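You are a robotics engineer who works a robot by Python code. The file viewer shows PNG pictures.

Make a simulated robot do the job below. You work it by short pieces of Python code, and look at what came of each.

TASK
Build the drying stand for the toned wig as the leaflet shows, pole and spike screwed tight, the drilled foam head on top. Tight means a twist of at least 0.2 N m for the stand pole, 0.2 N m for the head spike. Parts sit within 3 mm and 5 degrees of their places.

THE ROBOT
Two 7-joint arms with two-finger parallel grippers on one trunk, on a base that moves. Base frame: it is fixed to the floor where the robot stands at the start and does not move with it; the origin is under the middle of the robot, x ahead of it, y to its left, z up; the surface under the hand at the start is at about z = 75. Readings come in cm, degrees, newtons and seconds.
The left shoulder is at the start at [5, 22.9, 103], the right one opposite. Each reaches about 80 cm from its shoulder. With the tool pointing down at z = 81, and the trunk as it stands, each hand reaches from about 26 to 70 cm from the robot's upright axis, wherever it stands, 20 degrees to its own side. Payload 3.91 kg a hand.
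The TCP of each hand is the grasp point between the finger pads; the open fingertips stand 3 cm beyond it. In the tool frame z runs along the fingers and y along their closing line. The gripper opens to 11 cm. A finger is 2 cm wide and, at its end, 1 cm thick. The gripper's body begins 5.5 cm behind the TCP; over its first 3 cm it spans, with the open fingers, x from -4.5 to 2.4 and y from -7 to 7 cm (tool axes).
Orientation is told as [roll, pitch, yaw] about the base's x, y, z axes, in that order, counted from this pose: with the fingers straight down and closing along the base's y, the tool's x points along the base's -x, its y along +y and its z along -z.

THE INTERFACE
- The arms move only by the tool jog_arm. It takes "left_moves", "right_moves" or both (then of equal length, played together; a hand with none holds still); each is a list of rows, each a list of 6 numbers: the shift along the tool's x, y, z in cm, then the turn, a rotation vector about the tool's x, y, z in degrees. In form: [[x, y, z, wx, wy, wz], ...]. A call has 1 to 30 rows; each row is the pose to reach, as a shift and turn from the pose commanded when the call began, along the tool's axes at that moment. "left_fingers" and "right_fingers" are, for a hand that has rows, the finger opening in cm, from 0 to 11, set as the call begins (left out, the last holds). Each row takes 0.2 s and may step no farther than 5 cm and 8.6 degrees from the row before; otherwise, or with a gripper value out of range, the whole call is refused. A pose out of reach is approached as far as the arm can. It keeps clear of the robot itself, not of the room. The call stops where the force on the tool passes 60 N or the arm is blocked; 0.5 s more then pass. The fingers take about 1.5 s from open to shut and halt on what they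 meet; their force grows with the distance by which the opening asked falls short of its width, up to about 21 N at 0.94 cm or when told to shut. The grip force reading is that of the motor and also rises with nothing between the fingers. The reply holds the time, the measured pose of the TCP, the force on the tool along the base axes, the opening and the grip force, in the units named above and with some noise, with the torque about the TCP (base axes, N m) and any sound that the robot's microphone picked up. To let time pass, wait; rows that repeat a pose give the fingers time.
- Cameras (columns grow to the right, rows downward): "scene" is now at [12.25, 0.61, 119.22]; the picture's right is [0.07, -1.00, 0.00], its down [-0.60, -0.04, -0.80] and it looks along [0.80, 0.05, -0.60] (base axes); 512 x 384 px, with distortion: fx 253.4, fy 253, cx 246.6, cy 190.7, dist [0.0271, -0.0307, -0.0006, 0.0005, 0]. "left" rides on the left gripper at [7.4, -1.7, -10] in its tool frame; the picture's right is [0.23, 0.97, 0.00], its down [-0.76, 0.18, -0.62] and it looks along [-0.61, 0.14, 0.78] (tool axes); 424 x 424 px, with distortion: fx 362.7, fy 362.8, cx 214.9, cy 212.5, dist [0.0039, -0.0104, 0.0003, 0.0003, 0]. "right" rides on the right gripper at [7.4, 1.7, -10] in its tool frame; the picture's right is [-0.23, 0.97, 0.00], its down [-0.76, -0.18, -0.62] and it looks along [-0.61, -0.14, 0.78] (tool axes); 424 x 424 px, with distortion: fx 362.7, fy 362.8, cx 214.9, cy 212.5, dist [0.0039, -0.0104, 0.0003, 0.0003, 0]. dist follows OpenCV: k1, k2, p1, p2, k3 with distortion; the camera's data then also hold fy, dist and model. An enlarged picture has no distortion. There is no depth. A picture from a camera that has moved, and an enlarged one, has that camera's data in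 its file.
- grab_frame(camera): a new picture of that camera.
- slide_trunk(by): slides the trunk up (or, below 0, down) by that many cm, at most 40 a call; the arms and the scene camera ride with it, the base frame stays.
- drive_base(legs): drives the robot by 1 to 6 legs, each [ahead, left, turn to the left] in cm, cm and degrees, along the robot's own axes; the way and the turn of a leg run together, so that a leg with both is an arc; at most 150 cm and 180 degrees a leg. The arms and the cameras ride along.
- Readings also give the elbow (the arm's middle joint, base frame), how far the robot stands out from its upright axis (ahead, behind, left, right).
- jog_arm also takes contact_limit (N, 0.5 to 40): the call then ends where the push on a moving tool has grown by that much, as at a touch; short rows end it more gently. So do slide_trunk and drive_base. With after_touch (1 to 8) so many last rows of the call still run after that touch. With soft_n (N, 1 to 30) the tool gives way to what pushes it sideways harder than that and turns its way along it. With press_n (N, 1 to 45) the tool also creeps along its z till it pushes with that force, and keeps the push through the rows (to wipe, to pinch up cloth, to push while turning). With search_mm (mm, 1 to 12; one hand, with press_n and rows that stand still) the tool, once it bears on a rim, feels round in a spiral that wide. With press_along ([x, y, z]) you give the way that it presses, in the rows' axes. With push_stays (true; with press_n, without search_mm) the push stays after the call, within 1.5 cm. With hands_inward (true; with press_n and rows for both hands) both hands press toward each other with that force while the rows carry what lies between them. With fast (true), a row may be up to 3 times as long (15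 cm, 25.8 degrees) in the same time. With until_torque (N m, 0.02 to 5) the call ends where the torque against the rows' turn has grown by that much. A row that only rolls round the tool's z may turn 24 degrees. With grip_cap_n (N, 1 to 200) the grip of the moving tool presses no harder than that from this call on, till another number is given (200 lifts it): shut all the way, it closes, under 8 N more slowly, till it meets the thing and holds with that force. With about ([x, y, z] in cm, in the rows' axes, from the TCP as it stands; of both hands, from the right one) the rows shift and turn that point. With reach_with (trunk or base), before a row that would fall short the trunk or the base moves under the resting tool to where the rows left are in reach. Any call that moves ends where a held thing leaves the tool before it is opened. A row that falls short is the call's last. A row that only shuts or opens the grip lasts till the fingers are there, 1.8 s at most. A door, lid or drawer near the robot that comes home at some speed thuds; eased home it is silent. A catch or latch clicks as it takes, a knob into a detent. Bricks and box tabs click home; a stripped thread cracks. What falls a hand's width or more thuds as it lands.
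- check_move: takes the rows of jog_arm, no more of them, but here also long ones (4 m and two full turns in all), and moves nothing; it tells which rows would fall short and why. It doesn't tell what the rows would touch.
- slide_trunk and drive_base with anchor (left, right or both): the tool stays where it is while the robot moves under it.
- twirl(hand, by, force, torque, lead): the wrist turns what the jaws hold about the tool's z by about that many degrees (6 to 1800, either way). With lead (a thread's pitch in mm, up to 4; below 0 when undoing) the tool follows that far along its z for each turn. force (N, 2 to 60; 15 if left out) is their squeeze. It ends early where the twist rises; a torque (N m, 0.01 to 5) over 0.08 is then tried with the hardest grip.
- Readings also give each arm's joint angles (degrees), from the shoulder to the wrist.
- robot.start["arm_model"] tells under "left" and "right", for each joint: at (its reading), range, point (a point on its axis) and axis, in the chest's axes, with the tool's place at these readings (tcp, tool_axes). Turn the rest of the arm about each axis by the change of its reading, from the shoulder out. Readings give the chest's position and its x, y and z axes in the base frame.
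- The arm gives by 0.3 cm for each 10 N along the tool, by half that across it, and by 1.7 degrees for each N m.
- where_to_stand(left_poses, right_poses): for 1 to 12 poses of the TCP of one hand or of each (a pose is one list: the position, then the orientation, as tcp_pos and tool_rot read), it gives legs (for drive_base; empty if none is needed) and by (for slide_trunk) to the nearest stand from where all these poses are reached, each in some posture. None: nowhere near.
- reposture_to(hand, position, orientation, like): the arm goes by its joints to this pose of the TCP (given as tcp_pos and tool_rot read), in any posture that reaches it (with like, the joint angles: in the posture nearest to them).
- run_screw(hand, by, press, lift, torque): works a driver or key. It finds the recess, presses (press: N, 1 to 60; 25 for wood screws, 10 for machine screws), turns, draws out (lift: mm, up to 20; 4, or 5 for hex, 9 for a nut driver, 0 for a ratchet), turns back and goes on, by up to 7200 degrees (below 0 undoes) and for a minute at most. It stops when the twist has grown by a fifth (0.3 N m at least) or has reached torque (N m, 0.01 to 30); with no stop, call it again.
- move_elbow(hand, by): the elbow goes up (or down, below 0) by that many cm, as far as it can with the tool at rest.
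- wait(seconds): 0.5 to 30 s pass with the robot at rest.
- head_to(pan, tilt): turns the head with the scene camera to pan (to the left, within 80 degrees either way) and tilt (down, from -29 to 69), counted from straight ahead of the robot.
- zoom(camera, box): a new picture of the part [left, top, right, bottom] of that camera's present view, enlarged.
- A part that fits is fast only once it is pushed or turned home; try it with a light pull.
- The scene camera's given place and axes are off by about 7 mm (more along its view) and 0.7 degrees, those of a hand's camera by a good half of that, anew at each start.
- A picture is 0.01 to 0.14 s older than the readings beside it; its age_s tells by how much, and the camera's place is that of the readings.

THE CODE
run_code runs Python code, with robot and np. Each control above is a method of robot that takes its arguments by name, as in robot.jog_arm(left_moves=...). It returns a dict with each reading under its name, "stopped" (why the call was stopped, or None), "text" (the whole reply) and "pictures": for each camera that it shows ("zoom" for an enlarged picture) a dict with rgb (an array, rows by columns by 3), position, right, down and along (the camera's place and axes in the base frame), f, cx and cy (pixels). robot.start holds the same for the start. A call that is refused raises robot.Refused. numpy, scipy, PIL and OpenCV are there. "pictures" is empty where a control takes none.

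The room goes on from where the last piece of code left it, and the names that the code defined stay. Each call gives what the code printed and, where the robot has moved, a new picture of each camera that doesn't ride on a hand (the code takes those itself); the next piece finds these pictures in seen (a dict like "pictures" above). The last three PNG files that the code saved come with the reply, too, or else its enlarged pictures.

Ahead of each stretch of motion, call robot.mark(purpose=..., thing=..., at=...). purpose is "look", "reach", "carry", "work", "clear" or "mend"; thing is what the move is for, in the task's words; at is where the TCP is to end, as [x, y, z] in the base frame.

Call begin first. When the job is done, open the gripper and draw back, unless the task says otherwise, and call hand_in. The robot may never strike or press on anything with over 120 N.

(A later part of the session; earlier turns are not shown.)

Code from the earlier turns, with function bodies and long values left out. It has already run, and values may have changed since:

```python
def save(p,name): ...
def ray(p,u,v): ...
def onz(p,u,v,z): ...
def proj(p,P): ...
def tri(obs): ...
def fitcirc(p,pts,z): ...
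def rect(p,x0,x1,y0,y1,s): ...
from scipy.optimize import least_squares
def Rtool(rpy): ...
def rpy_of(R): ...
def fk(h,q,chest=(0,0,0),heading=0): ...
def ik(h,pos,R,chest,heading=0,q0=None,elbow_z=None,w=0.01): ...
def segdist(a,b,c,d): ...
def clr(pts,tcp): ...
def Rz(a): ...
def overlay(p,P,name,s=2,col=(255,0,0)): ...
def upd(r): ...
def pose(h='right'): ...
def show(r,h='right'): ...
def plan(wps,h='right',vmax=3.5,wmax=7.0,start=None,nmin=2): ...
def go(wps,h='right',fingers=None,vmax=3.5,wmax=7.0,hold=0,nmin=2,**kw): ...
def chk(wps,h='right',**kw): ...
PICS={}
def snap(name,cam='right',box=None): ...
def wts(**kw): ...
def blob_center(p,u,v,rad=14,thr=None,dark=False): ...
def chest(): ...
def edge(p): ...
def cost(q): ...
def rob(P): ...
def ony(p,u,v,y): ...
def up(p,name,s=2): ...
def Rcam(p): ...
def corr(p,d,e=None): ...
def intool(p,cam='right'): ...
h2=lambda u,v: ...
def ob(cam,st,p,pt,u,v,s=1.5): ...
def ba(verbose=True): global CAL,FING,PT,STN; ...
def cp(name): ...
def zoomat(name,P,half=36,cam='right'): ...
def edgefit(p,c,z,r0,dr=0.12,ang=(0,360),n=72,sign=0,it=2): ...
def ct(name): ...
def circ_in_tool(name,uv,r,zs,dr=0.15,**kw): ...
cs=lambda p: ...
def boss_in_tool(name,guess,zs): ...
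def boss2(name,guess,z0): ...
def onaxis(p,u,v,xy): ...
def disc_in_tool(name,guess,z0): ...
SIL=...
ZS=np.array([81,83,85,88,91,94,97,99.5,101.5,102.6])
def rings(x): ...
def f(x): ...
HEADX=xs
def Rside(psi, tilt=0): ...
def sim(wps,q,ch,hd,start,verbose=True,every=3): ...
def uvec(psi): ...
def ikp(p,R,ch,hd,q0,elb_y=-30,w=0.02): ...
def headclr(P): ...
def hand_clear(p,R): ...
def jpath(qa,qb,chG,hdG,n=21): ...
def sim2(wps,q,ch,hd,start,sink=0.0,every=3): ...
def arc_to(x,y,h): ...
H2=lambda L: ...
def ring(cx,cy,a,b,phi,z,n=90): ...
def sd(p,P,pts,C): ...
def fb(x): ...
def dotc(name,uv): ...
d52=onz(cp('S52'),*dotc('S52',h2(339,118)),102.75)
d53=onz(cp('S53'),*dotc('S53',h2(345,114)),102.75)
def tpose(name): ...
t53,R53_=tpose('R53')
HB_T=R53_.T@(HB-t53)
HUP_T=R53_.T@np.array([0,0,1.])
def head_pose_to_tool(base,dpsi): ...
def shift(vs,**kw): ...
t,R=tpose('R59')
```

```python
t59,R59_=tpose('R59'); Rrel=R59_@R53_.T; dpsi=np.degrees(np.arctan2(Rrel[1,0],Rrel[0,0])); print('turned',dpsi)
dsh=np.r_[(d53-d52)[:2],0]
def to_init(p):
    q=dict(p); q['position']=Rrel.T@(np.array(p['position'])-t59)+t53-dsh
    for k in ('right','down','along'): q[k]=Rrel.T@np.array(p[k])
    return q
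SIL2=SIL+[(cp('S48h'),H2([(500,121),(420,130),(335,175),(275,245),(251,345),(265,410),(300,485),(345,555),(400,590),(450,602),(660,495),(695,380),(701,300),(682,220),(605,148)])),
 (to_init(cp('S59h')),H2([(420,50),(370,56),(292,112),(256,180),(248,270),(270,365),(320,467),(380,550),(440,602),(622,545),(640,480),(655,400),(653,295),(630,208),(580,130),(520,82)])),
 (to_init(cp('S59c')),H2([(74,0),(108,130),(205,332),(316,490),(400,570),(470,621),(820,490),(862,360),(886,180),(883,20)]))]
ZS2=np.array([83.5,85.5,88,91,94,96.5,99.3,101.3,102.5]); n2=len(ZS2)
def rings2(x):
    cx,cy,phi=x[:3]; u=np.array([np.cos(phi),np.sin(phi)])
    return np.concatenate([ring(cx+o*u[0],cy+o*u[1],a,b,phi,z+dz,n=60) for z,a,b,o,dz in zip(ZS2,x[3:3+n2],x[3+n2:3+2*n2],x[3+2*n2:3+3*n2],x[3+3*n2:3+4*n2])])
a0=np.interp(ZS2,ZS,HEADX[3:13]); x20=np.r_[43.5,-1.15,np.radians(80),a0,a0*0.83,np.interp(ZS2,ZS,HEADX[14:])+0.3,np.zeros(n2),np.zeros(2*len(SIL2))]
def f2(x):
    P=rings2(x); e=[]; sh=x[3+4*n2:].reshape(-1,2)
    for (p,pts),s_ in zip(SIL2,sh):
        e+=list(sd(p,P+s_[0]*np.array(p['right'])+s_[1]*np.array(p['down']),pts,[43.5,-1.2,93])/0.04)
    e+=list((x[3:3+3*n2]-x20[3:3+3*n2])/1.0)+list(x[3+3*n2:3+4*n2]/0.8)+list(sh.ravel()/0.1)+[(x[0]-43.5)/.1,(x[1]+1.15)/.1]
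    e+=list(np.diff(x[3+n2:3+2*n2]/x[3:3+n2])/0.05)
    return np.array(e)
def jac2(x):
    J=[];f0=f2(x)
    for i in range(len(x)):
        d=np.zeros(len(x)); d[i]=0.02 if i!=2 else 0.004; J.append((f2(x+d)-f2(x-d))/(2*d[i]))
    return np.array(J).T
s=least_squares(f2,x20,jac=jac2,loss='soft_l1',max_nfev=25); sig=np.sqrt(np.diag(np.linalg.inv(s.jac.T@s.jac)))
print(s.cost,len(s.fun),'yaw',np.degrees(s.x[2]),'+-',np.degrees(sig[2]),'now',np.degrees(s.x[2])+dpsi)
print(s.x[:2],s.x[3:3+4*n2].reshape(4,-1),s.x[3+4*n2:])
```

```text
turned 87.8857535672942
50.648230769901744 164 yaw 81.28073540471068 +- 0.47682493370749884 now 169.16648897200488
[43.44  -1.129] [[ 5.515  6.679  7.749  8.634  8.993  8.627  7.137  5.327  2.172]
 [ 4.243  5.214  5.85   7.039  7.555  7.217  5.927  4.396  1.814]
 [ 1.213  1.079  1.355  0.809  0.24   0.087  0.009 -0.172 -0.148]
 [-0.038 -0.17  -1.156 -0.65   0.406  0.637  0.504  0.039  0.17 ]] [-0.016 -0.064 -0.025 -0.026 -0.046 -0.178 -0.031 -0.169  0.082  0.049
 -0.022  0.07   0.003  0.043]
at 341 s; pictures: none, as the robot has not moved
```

```python
p0,R_=pose(); ps=np.degrees(np.arctan2(R_[1,2],R_[0,2])); u=uvec(ps)
end=p0-11*u+np.array([-7,-8,3.0])
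robot.mark(purpose='clear',thing='foam head',at=[float(x) for x in end])
print(robot.check_move(right_moves=plan([(p0-5*u,R_),(p0-10*u+[-0.5,0,0.3],R_),(end,Rside(ps-15,6))]))['text'])
r=robot.jog_arm(right_moves=[[0,0,0,0,0,0]],right_fingers=11,grip_cap_n=200); show(r)
r=shift([-d*u for d in np.arange(0.5,5.1,0.5)],contact_limit=2.5)
if r['stopped'] is None:
    go([(p0-10*u+[-0.5,0,0.3],R_),(end,Rside(ps-15,6))],hold=1)
up(snap('S60h','scene',[60,5,280,230]),'a.png'); up(snap('R60'),'b.png')
```

```text
every row is in reach
{'stopped': None, 'time_s': 341.4, 'right_tcp_pos': [70.13, -1.39, 96.9], 'right_tool_rot': [2.3, 85.9, -77.9], 'right_ft_force': [-0.2, 0.5, -0.2], 'right_ft_torque': [0.02, 0.04, -0.01], 'right_grip_width': 11.02, 'right_finger_force': 0.1, 'right_joint angles': [39.1, 32.8, -15.0, 57.3, -59.5, 86.8, -86.0], 'right_elbow': [43.85, -25.97, 97.55], 'chest position': [8.78, 3.36, 117.01], 'robot x, y, heading': [8.84, 3.32, 19.5]}
EXTRA {'left_mean force': [-0.05, -0.24, 0.12], 'right_mean force': [0.3, 0.24, 0.26], "right joints allow a turn about the tool's z of": [270.0, -90.0], 'stops so far': 2}
{'stopped': None, 'time_s': 343.9, 'right_tcp_pos': [70.98, -6.32, 96.93], 'right_tool_rot': [2.6, 85.9, -77.3], 'right_ft_force': [-0.3, 0.7, -0.1], 'right_ft_torque': [-0.02, 0.01, 0.01], 'right_grip_width': 11.02, 'right_finger_force': 0.1, 'right_joint angles': [40.6, 36.4, -13.9, 51.4, -57.7, 93.0, -88.8], 'right_elbow': [44.12, -27.61, 98.93], 'chest position': [8.78, 3.36, 117.01], 'robot x, y, heading': [8.84, 3.32, 19.5]}
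EXTRA {"right joints allow a turn about the tool's z of": [270.0, -80.0], 'stops so far': 2}
{'stopped': None, 'time_s': 345.7, 'right_tcp_pos': [65.07, -20.43, 99.93], 'right_tool_rot': [1.0, 83.8, -94.5], 'right_ft_force': [-0.8, 0.3, -0.8], 'right_ft_torque': [-0.01, 0.03, -0.01], 'right_grip_width': 11.02, 'right_finger_force': 0.1, 'right_joint angles': [5.0, 55.5, 10.2, 78.2, -44.4, 81.2, -82.7], 'right_elbow': [33.47, -39.58, 99.71], 'chest position': [8.78, 3.37, 117.01], 'robot x, y, heading': [8.84, 3.32, 19.5]}
EXTRA {"right joints allow a turn about the tool's z of": [280.0, -100.0], 'stops so far': 2}
at 346 s; pictures: scene, a.png, b.png
```

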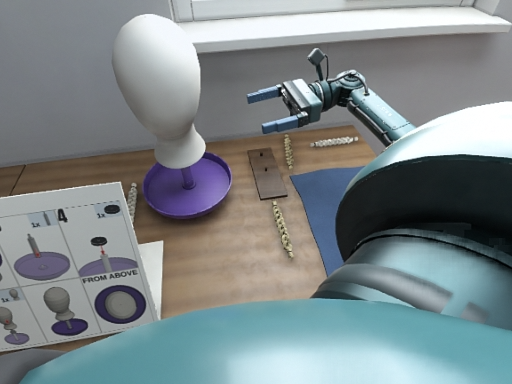

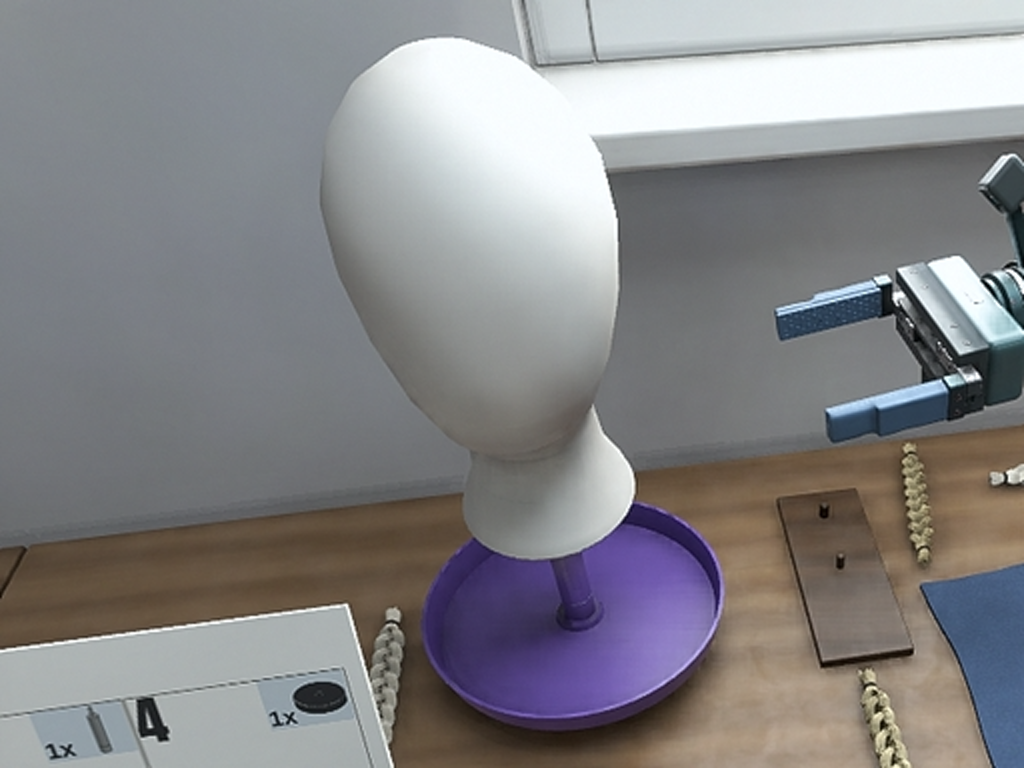

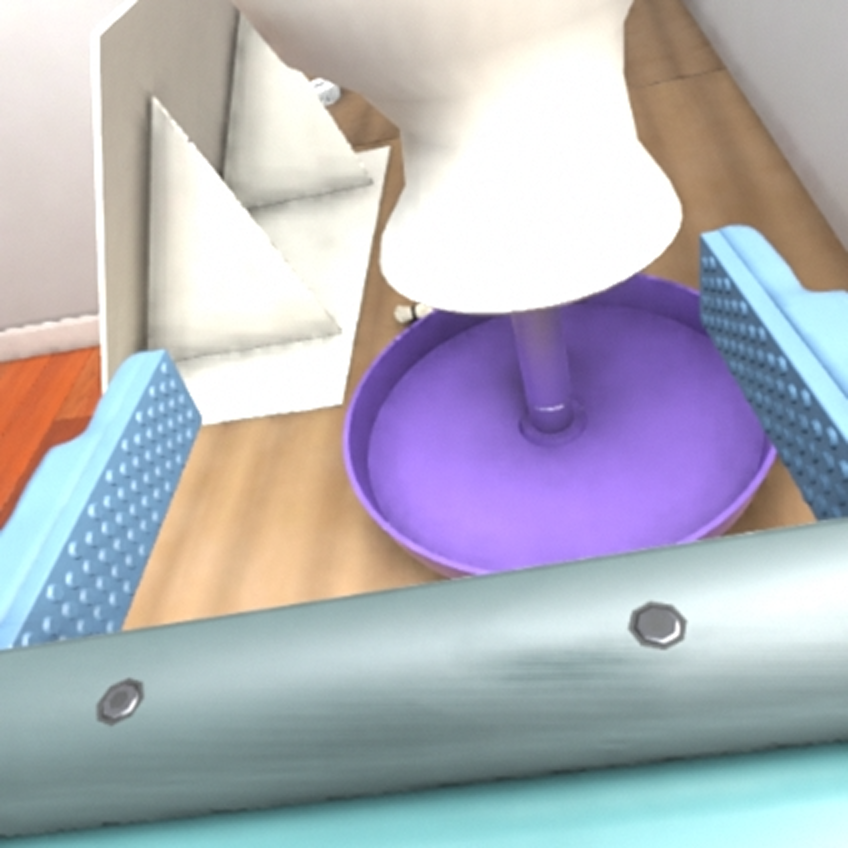

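```python
snap('S60','scene',[135,100,225,185]); snap('S60t','scene',[60,5,280,170])
print('base moved (px diff):',np.abs(PICS['S60']['rgb'][250:330,130:330].astype(int)-PICS['S59']['rgb'][250:330,130:330]).mean())
up(PICS['S60'],'a.png'); up(PICS['S60t'],'b.png')
ptsR=H2([(380,258),(390,285),(425,305),(480,314),(540,309),(600,292),(650,264),(677,235),(683,212),(675,192)])
ptsS=H2([(281,480),(290,525),(325,570),(385,605),(470,619),(550,610),(630,578),(695,525),(732,470),(740,425)])
def ff(x): 
    P=ring(x[0],x[1],6.9,6.05,x[2],x[3]); return np.r_[sd(cp('R60'),P,ptsR,[69.7,0,91])/0.06,sd(cp('S60'),P,ptsS,[69.7,0,91])/0.1]
s=least_squares(ff,[69.7,-0.1,np.radians(170),91.3],diff_step=3e-4); print(s.x[:2],np.degrees(s.x[2]),'rim z',s.x[3],'-> bottom',s.x[3]-0.36,s.cost)
for k in ('S59h','S60t'):
    c=dotc(k,h2(399,65)); print(k,c,onaxis(cp(k),*c,(69.73,-0.1)))
```

```text
base moved (px diff): 11.418583333333334
[69.939 -0.126] 168.11538322791336 rim z 91.16834543570268 -> bottom 90.80834543570268 2.843033938737075
S59h (np.float64(199.03215767634856), np.float64(32.04356846473029)) [ 69.733   0.044 118.626]
S60t (np.float64(200.90296495956875), np.float64(32.07277628032345)) [ 69.731  -0.065 118.614]
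at 346 s; pictures: a.png, b.png
```

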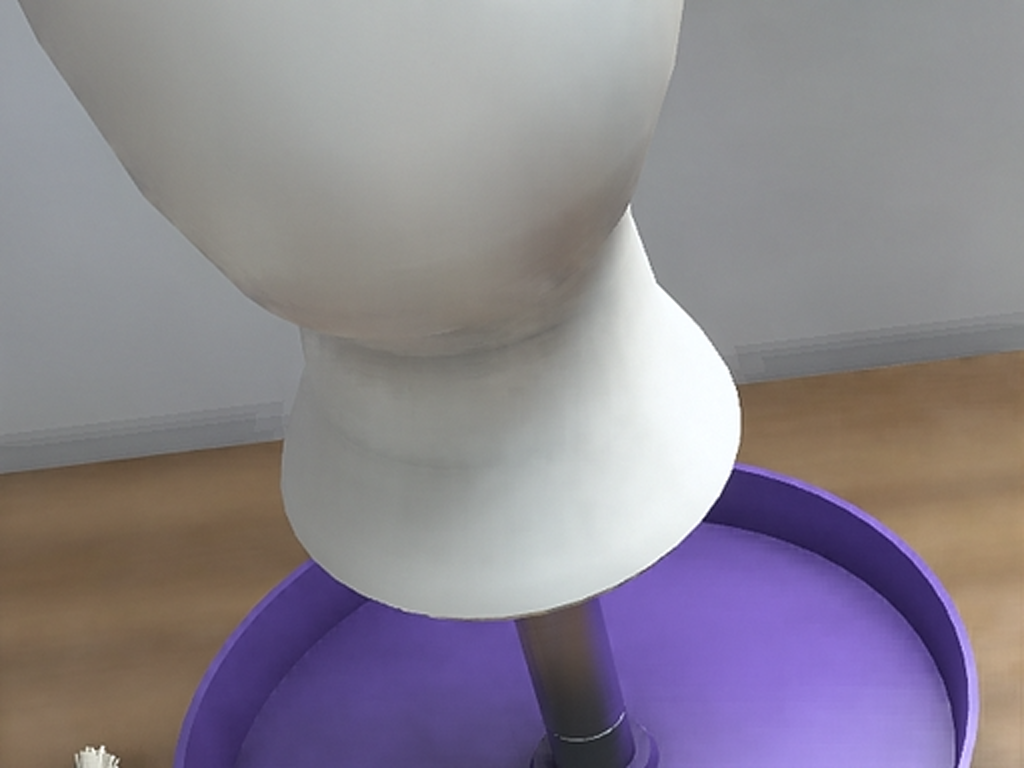

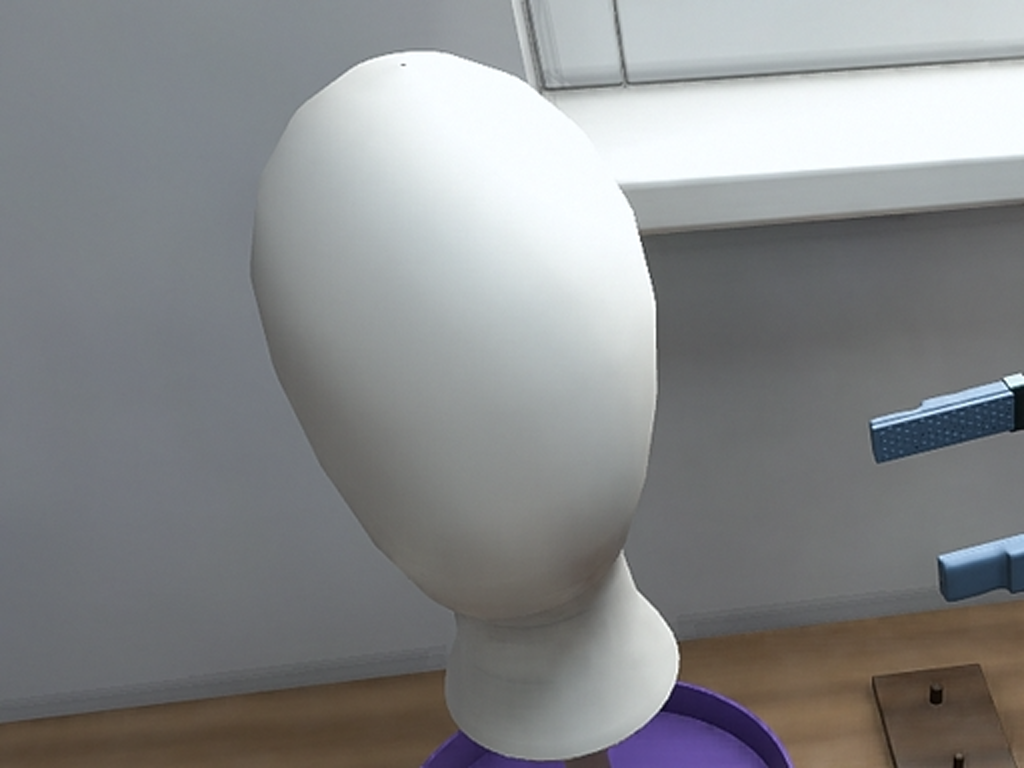

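Request:
hand_in()

```text
Handed in.
```

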